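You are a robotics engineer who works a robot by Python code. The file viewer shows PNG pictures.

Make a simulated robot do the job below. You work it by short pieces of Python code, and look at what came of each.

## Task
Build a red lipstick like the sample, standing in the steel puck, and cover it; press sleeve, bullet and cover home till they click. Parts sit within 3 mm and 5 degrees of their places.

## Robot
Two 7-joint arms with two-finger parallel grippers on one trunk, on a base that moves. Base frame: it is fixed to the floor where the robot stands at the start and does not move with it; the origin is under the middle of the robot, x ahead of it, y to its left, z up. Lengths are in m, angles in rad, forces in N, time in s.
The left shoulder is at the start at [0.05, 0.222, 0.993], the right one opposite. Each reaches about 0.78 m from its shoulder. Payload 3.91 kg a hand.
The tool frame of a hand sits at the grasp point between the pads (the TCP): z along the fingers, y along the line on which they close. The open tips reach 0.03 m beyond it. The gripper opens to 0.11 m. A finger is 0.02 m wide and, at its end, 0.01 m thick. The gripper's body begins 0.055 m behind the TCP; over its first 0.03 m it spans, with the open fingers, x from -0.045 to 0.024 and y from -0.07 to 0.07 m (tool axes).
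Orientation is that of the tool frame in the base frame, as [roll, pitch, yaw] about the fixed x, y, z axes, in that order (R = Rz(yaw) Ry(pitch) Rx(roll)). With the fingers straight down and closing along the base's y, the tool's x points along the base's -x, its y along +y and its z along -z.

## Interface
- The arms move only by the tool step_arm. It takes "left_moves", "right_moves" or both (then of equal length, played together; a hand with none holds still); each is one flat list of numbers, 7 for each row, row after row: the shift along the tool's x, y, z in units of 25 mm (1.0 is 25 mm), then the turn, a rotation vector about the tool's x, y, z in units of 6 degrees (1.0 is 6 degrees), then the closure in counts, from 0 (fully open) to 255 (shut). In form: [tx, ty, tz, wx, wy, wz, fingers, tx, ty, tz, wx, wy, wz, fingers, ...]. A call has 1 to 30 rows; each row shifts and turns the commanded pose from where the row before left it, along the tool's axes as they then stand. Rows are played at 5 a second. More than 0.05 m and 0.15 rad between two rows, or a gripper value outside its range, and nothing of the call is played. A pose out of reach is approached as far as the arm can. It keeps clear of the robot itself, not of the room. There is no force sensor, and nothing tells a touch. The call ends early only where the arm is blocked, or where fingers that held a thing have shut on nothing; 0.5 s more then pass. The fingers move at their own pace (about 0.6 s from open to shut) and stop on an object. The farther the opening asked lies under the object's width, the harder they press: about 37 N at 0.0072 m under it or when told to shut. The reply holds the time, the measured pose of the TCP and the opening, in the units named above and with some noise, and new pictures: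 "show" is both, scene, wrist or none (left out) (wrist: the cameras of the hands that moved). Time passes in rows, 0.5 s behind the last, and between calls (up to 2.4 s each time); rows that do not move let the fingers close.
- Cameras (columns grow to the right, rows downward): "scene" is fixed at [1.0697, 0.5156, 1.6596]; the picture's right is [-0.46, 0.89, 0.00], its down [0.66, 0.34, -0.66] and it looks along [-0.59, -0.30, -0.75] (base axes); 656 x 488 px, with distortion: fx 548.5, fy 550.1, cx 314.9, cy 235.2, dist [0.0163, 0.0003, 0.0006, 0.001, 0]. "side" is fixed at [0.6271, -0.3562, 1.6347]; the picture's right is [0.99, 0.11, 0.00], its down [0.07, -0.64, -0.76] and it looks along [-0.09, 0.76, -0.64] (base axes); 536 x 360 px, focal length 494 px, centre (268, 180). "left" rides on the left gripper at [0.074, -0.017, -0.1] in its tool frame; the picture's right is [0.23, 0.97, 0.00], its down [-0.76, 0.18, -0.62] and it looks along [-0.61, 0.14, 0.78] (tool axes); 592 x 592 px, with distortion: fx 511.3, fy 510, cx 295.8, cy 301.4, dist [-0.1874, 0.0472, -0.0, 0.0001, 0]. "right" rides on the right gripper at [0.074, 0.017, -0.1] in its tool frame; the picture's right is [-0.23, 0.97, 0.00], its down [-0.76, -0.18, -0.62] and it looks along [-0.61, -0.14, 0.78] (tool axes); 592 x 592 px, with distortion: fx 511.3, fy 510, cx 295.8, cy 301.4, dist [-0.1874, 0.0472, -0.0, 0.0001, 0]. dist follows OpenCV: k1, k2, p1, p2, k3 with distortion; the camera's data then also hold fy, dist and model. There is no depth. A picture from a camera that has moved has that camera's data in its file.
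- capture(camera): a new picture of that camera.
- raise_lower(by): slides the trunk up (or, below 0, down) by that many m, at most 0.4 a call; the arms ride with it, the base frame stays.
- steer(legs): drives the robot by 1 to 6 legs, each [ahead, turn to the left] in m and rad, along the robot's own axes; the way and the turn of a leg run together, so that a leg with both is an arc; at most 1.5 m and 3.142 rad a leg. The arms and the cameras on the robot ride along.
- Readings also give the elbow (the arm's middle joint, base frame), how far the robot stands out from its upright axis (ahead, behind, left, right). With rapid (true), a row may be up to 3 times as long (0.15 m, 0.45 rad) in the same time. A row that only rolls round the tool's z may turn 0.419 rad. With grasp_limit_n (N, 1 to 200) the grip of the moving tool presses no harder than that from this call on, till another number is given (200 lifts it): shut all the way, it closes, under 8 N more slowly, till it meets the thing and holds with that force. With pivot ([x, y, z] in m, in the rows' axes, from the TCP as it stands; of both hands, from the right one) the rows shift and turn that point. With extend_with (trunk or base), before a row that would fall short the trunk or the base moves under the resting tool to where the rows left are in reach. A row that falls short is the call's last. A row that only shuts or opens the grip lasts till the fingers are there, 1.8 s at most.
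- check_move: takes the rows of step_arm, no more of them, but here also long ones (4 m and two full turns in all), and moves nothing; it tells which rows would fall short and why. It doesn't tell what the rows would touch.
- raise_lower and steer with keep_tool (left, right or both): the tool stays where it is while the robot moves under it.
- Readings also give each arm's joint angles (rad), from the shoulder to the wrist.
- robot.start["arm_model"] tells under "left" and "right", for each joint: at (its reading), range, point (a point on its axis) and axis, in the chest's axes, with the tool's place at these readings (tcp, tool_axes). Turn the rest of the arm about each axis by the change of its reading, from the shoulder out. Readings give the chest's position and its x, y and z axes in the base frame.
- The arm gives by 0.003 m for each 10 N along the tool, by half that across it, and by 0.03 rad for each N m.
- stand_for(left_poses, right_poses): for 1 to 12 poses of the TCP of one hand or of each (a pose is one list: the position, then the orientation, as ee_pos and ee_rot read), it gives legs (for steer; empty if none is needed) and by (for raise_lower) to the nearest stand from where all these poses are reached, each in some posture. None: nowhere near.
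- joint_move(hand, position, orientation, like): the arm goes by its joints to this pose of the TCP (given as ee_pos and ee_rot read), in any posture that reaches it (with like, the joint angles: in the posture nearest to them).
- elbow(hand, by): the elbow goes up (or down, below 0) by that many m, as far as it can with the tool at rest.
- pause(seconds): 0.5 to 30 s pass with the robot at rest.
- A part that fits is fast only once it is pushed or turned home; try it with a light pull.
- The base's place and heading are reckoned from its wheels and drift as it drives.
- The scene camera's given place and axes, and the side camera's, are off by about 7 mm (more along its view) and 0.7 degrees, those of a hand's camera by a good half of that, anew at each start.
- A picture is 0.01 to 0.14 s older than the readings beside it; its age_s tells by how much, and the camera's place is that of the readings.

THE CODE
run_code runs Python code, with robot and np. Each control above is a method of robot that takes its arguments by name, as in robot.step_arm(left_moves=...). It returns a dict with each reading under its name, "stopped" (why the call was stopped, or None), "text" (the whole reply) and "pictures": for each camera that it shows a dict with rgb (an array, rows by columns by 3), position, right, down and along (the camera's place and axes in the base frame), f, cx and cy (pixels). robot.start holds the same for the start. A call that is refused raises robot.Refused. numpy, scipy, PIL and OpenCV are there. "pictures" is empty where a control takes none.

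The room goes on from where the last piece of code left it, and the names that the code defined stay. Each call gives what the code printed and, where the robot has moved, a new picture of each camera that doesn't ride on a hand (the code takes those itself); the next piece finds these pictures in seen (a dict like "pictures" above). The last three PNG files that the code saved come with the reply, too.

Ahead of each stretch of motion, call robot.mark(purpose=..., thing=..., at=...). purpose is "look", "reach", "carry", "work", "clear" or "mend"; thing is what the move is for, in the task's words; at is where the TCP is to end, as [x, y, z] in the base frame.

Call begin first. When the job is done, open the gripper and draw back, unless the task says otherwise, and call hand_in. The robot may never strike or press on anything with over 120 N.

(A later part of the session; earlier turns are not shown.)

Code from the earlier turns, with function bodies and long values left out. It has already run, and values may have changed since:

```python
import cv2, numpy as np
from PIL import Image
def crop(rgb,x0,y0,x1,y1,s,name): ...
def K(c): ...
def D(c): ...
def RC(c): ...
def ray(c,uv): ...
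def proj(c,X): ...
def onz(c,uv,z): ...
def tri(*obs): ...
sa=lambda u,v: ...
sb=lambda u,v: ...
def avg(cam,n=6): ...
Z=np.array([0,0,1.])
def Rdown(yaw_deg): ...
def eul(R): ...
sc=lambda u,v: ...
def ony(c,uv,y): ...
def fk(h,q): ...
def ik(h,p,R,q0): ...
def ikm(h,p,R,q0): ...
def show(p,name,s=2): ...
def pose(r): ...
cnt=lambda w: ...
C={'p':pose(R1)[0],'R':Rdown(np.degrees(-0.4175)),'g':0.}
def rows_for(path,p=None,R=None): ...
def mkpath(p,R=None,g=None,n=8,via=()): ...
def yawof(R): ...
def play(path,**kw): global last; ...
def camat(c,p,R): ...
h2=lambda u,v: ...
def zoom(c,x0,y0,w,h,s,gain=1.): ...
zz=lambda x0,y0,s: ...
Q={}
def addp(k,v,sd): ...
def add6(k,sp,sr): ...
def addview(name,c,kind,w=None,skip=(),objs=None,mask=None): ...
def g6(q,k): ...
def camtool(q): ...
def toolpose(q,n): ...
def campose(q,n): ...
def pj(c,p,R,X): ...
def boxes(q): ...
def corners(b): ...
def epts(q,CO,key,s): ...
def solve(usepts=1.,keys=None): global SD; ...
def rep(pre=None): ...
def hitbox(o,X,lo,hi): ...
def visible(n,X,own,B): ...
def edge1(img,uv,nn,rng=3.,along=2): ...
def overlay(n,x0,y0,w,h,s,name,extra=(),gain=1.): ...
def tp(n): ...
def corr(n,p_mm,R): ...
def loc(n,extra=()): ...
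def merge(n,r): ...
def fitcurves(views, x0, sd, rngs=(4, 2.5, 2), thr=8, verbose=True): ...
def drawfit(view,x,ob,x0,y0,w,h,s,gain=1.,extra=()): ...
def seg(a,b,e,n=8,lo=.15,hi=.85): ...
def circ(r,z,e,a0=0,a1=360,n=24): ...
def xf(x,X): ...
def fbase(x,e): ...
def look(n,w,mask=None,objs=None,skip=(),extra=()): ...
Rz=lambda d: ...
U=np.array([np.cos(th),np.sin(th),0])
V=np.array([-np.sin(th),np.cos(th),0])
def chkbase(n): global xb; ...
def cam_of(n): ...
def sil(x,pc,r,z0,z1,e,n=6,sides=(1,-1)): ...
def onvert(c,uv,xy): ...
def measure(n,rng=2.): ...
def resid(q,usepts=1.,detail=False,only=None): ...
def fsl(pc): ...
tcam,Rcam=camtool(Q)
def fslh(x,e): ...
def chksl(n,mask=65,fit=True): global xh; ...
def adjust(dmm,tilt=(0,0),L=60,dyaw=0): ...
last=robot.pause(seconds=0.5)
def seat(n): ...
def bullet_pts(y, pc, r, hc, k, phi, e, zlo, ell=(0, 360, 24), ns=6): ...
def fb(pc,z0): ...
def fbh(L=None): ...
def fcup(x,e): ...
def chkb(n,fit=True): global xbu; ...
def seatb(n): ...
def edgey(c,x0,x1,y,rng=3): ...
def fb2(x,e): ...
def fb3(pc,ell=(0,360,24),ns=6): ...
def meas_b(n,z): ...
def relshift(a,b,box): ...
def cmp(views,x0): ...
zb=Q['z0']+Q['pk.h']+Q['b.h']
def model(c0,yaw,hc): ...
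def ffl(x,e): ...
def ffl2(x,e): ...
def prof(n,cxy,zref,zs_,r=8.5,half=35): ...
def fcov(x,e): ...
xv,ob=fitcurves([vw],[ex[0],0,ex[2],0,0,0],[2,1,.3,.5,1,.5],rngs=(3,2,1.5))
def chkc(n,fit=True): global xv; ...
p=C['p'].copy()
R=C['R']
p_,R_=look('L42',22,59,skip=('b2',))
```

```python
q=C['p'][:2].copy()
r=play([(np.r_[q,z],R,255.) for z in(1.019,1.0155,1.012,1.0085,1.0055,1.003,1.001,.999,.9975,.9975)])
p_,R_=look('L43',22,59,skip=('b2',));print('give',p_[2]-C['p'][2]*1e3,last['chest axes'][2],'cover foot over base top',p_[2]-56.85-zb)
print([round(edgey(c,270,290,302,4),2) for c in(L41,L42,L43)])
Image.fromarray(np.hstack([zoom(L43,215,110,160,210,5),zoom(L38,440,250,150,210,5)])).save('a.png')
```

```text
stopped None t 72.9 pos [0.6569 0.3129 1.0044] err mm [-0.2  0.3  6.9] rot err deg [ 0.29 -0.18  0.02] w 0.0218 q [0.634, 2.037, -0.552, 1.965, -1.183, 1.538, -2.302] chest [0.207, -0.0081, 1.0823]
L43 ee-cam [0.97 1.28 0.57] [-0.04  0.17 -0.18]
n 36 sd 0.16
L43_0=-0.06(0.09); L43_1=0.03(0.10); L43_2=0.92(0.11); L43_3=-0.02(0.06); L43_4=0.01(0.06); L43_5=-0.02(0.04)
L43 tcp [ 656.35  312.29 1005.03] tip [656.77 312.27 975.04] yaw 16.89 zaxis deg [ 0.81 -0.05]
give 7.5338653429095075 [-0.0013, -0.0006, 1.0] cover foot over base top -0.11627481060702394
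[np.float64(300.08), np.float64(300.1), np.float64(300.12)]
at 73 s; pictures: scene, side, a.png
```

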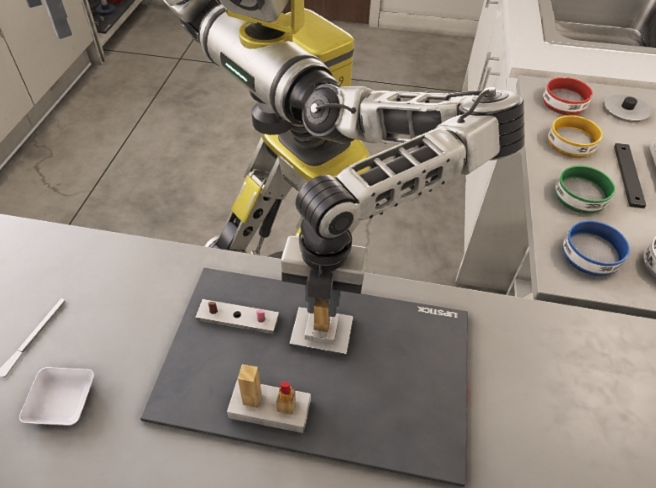

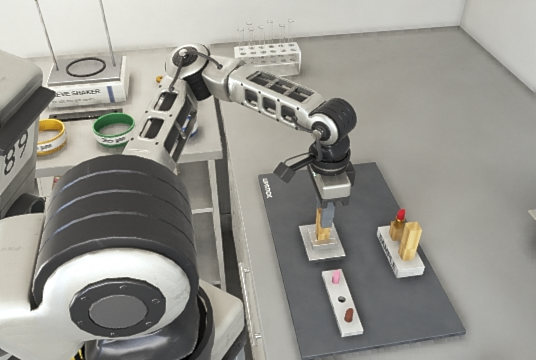

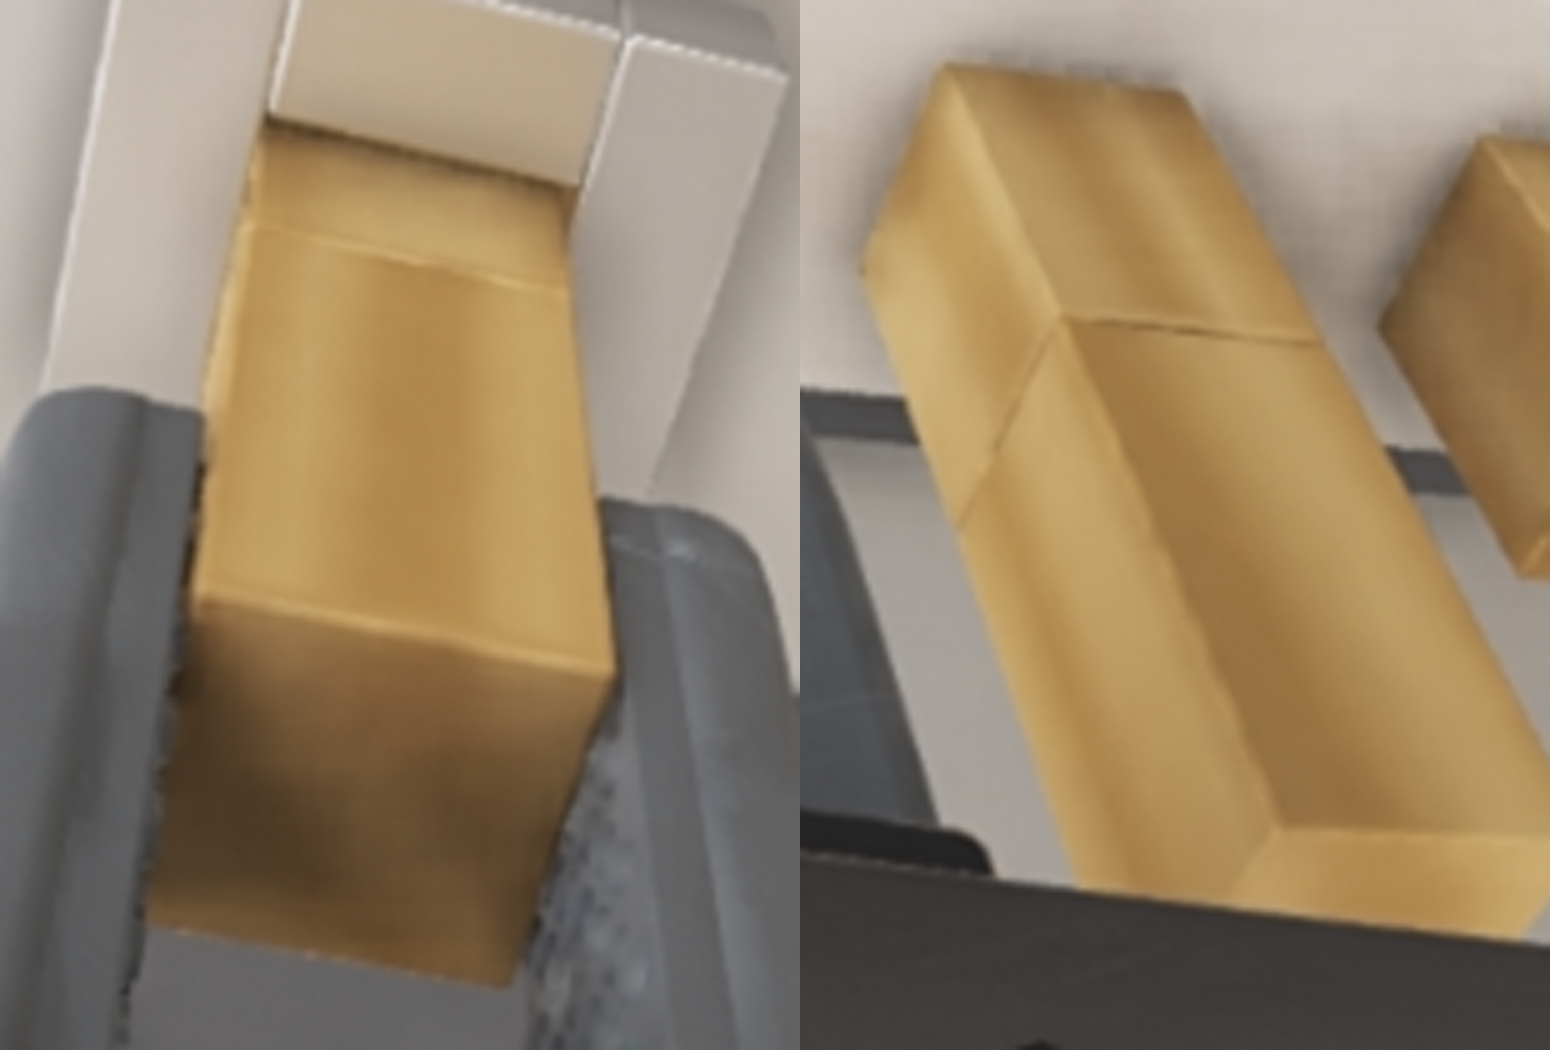

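```python
r=play([(np.r_[q,z],R,255.) for z in(1.0,1.0025,1.0042,1.0052,1.0058,1.0063,1.0068,1.0073)])
p_,R_=look('L44',22,59,skip=('b2',));print('give',p_[2]-C['p'][2]*1e3,'rise',p_[2]-1005.03)
print('seam',relshift(L43,L44,(266,148,326,174)),'puck',relshift(L43,L44,(230,85,370,128)))
Image.fromarray(np.hstack([zoom(L43,245,115,105,100,6),zoom(L44,245,115,105,100,6)])).save('a.png')
```

```text
stopped None t 74.7 pos [0.6569 0.3122 1.0078] err mm [-0.2 -0.4  0.5] rot err deg [ 0.19  0.15 -0.04] w 0.0218 q [0.63, 2.035, -0.539, 1.96, -1.176, 1.55, -2.304] chest [0.2077, -0.0071, 1.0831]
L44 ee-cam [ 0.78 -0.24  1.45] [-0.04  0.14 -0.05]
n 37 sd 0.16
L44_0=0.47(0.10); L44_1=0.20(0.12); L44_2=0.23(0.11); L44_3=-0.04(0.07); L44_4=-0.02(0.06); L44_5=0.04(0.05)
L44 tcp [ 656.98  312.53 1007.3 ] tip [657.24 312.43 977.3 ] yaw 16.83 zaxis deg [ 0.49 -0.18]
give 0.0022745078040316002 rise 2.272274507804127
seam (0.83, 0.01) puck (0.52, -2.66)
at 75 s; pictures: scene, side, a.png
```

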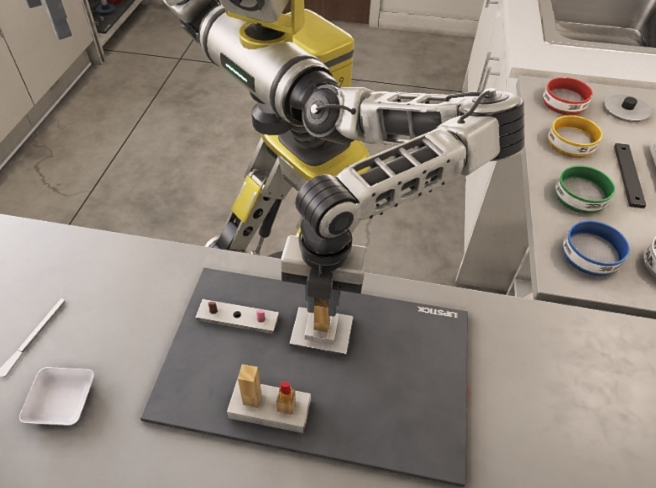

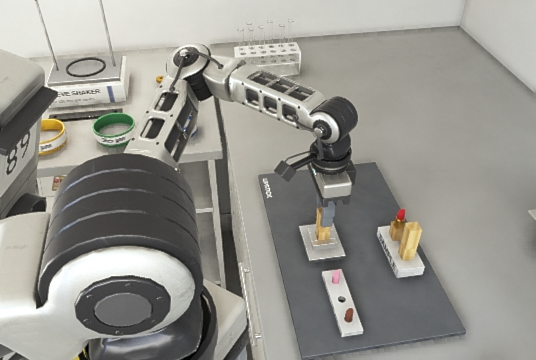

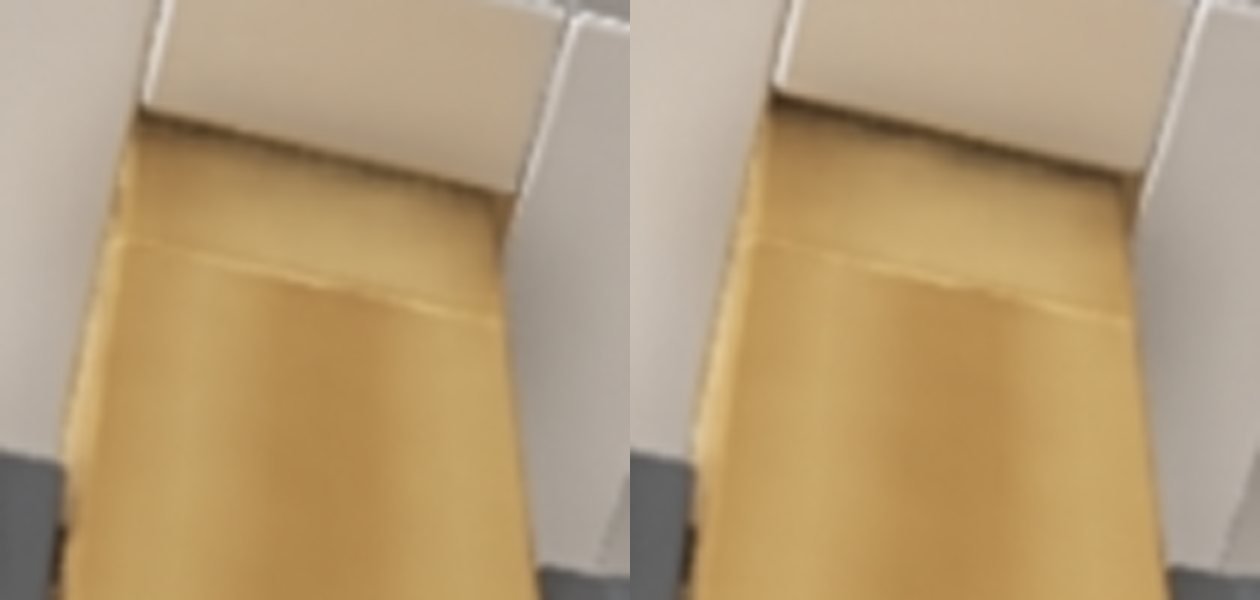

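```python
q2=q+[-.0003,0]
r=play([(np.r_[q2,z],R,255.) for z in(1.0062,1.0051,1.0041)])
robot.mark(purpose='clear',thing='lipstick',at=[.60,.297,1.12])
r=play([(C['p'],R,cnt(.045))])
r=play(mkpath([.60,.297,1.12],Rdown(16.5),cnt(.11),n=9,via=[C['p']+[0,0,.06],C['p']+[0,0,.1]]))
look('L45',110,skip=('b2','hole'));S6=avg('scene',8);D6=avg('side',8)
H=Q['b.h']+Q['c.h']
def outline(x,e,edges):
    c=corners((0,0,0,10.92,10.92,0,x[6]));return xf(np.r_[x[0],x[1],Q['z0']+Q['pk.h'],x[3:6]],np.concatenate([seg(c[i],c[j],e,6,.1,.55 if j>3 else .9) for i,j in edges]))
vs=[(L45,*campose(Q,'L45'),lambda x,e:outline(x,e,[(0,1),(1,2),(2,6)])),(S6,*campose(Q,'S0'),lambda x,e:outline(x,e,[(2,3),(3,0),(0,4),(2,6)])),(D6,*campose(Q,'D0'),lambda x,e:outline(x,e,[(0,1),(1,2),(0,4),(2,6)]))]
x,ob=fitcurves(vs,[657.7,312.8,0,0,0,16.5,H],[2,2,1,1,1,3,3],rngs=(2,1.5,1.5))
print('puck',Q['pk.x'],Q['pk.y'],Q['pk.t'],'sample height',H)
show(L45,'left.png')
Image.fromarray(np.hstack([zoom(S6,180,275,190,165,4),cv2.resize(zoom(D6,285,185,155,160,4),(640,660))])).save('a.png')
```

```text
stopped None t 75.6 pos [0.6565 0.3128 1.0051] err mm [-0.3  0.2  1. ] rot err deg [ 0.04  0.04 -0.09] w 0.0218 q [0.639, 2.039, -0.553, 1.965, -1.176, 1.539, -2.306] chest [0.2076, -0.0073, 1.0832]
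stopped None t 76.2 pos [0.6566 0.3121 1.0042] err mm [-0.2 -0.5  0.1] rot err deg [ 0.04  0.04 -0.09] w 0.0447 q [0.639, 2.039, -0.557, 1.967, -1.178, 1.536, -2.306] chest [0.2076, -0.0073, 1.0831]
stopped None t 78.5 pos [0.599  0.2969 1.1196] err mm [-1.  -0.1 -0.4] rot err deg [-0.23  0.05 -0.02] w 0.1097 q [0.661, 2.238, -0.276, 1.943, -0.895, 1.785, -2.302] chest [0.2092, -0.0076, 1.0816]
L45 ee-cam [0.7  0.51 1.36] [-0.04  0.03 -0.07]
n 116 sd 0.39
L45_0=0.14(0.18); L45_1=0.51(0.19); L45_2=0.73(0.28); L45_3=-0.01(0.04); L45_4=-0.16(0.06); L45_5=0.05(0.02)
L45 tcp [ 598.79  297.15 1119.65] tip [ 598.85  297.04 1089.65] yaw 16.56 zaxis deg [ 0.12 -0.22]
fit [657.02 312.34  -0.    -0.18   0.52  16.77  78.55] sd [0.58 0.45 1.   0.32 0.51 0.36 0.16] n [18, 23, 23] med px 0.08
puck 657.6416529709173 313.07511512761766 16.428376183848556 sample height 77.89230141475247
at 78 s; pictures: scene, side, left.png, a.png
```

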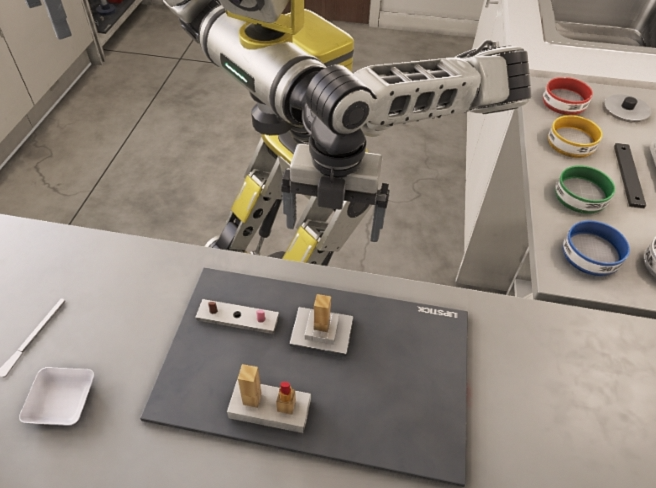

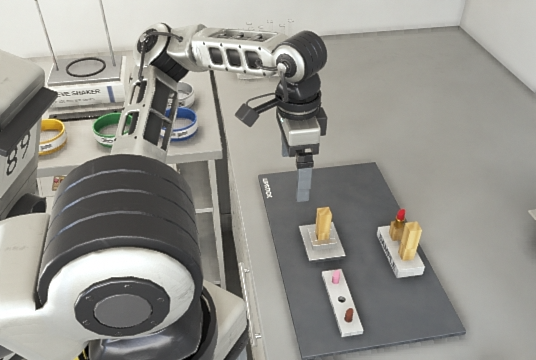

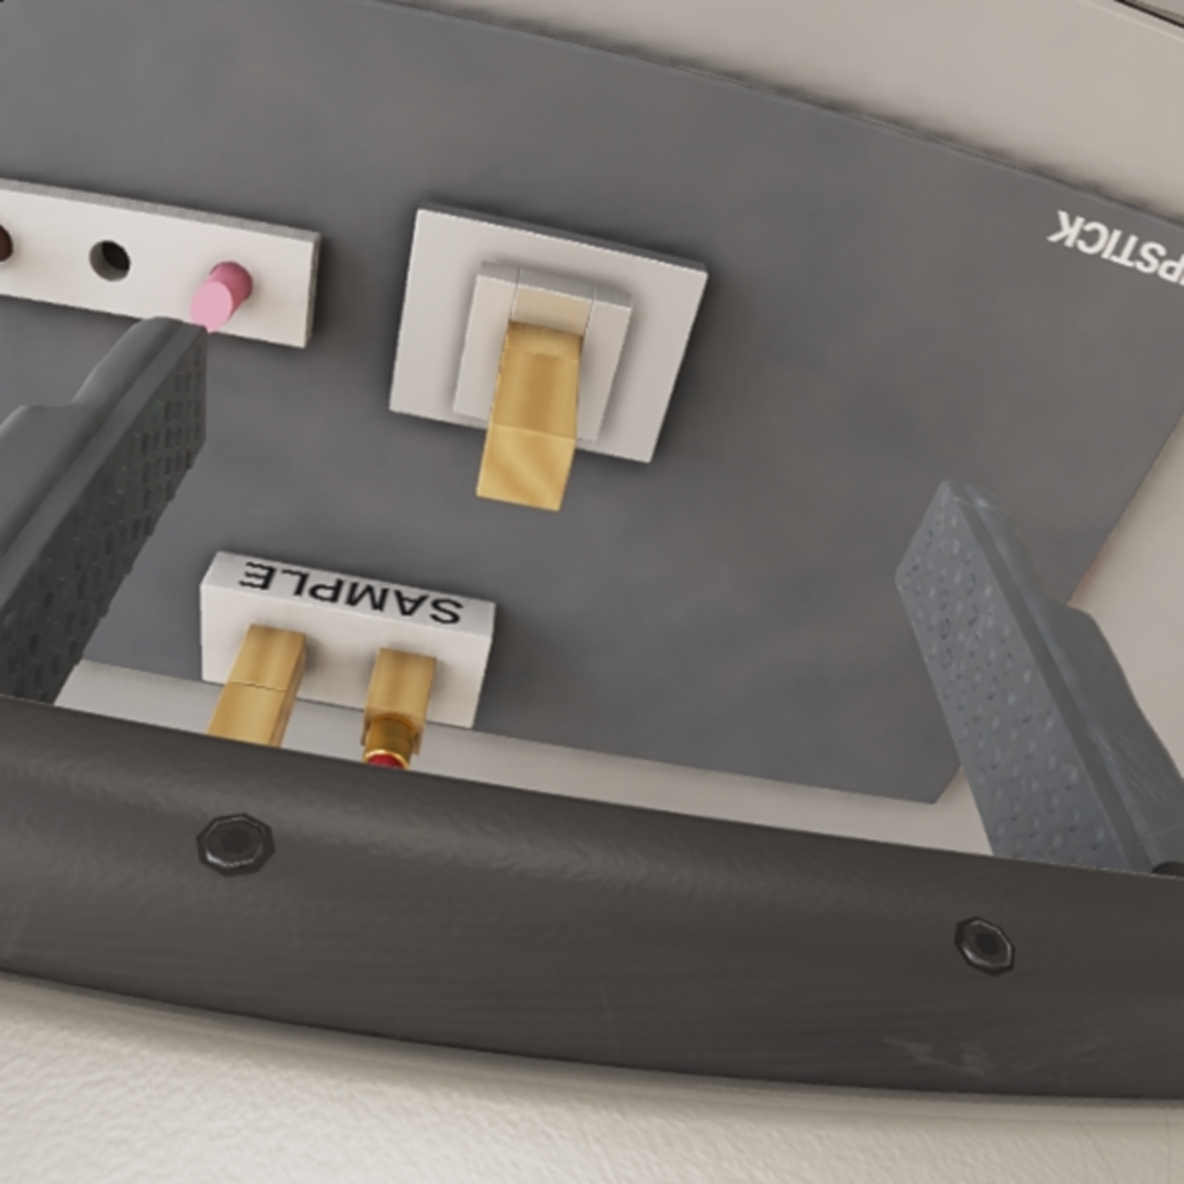

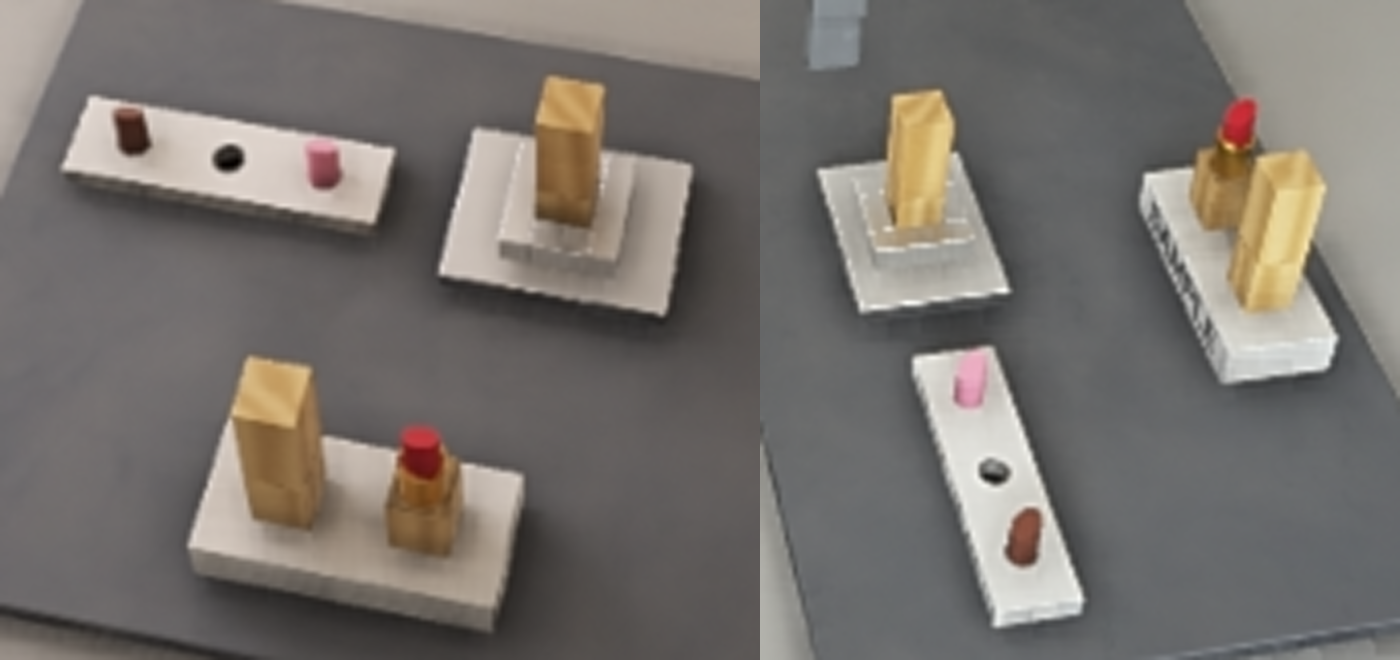

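Request:
hand_in()

```text
Handed in.
```

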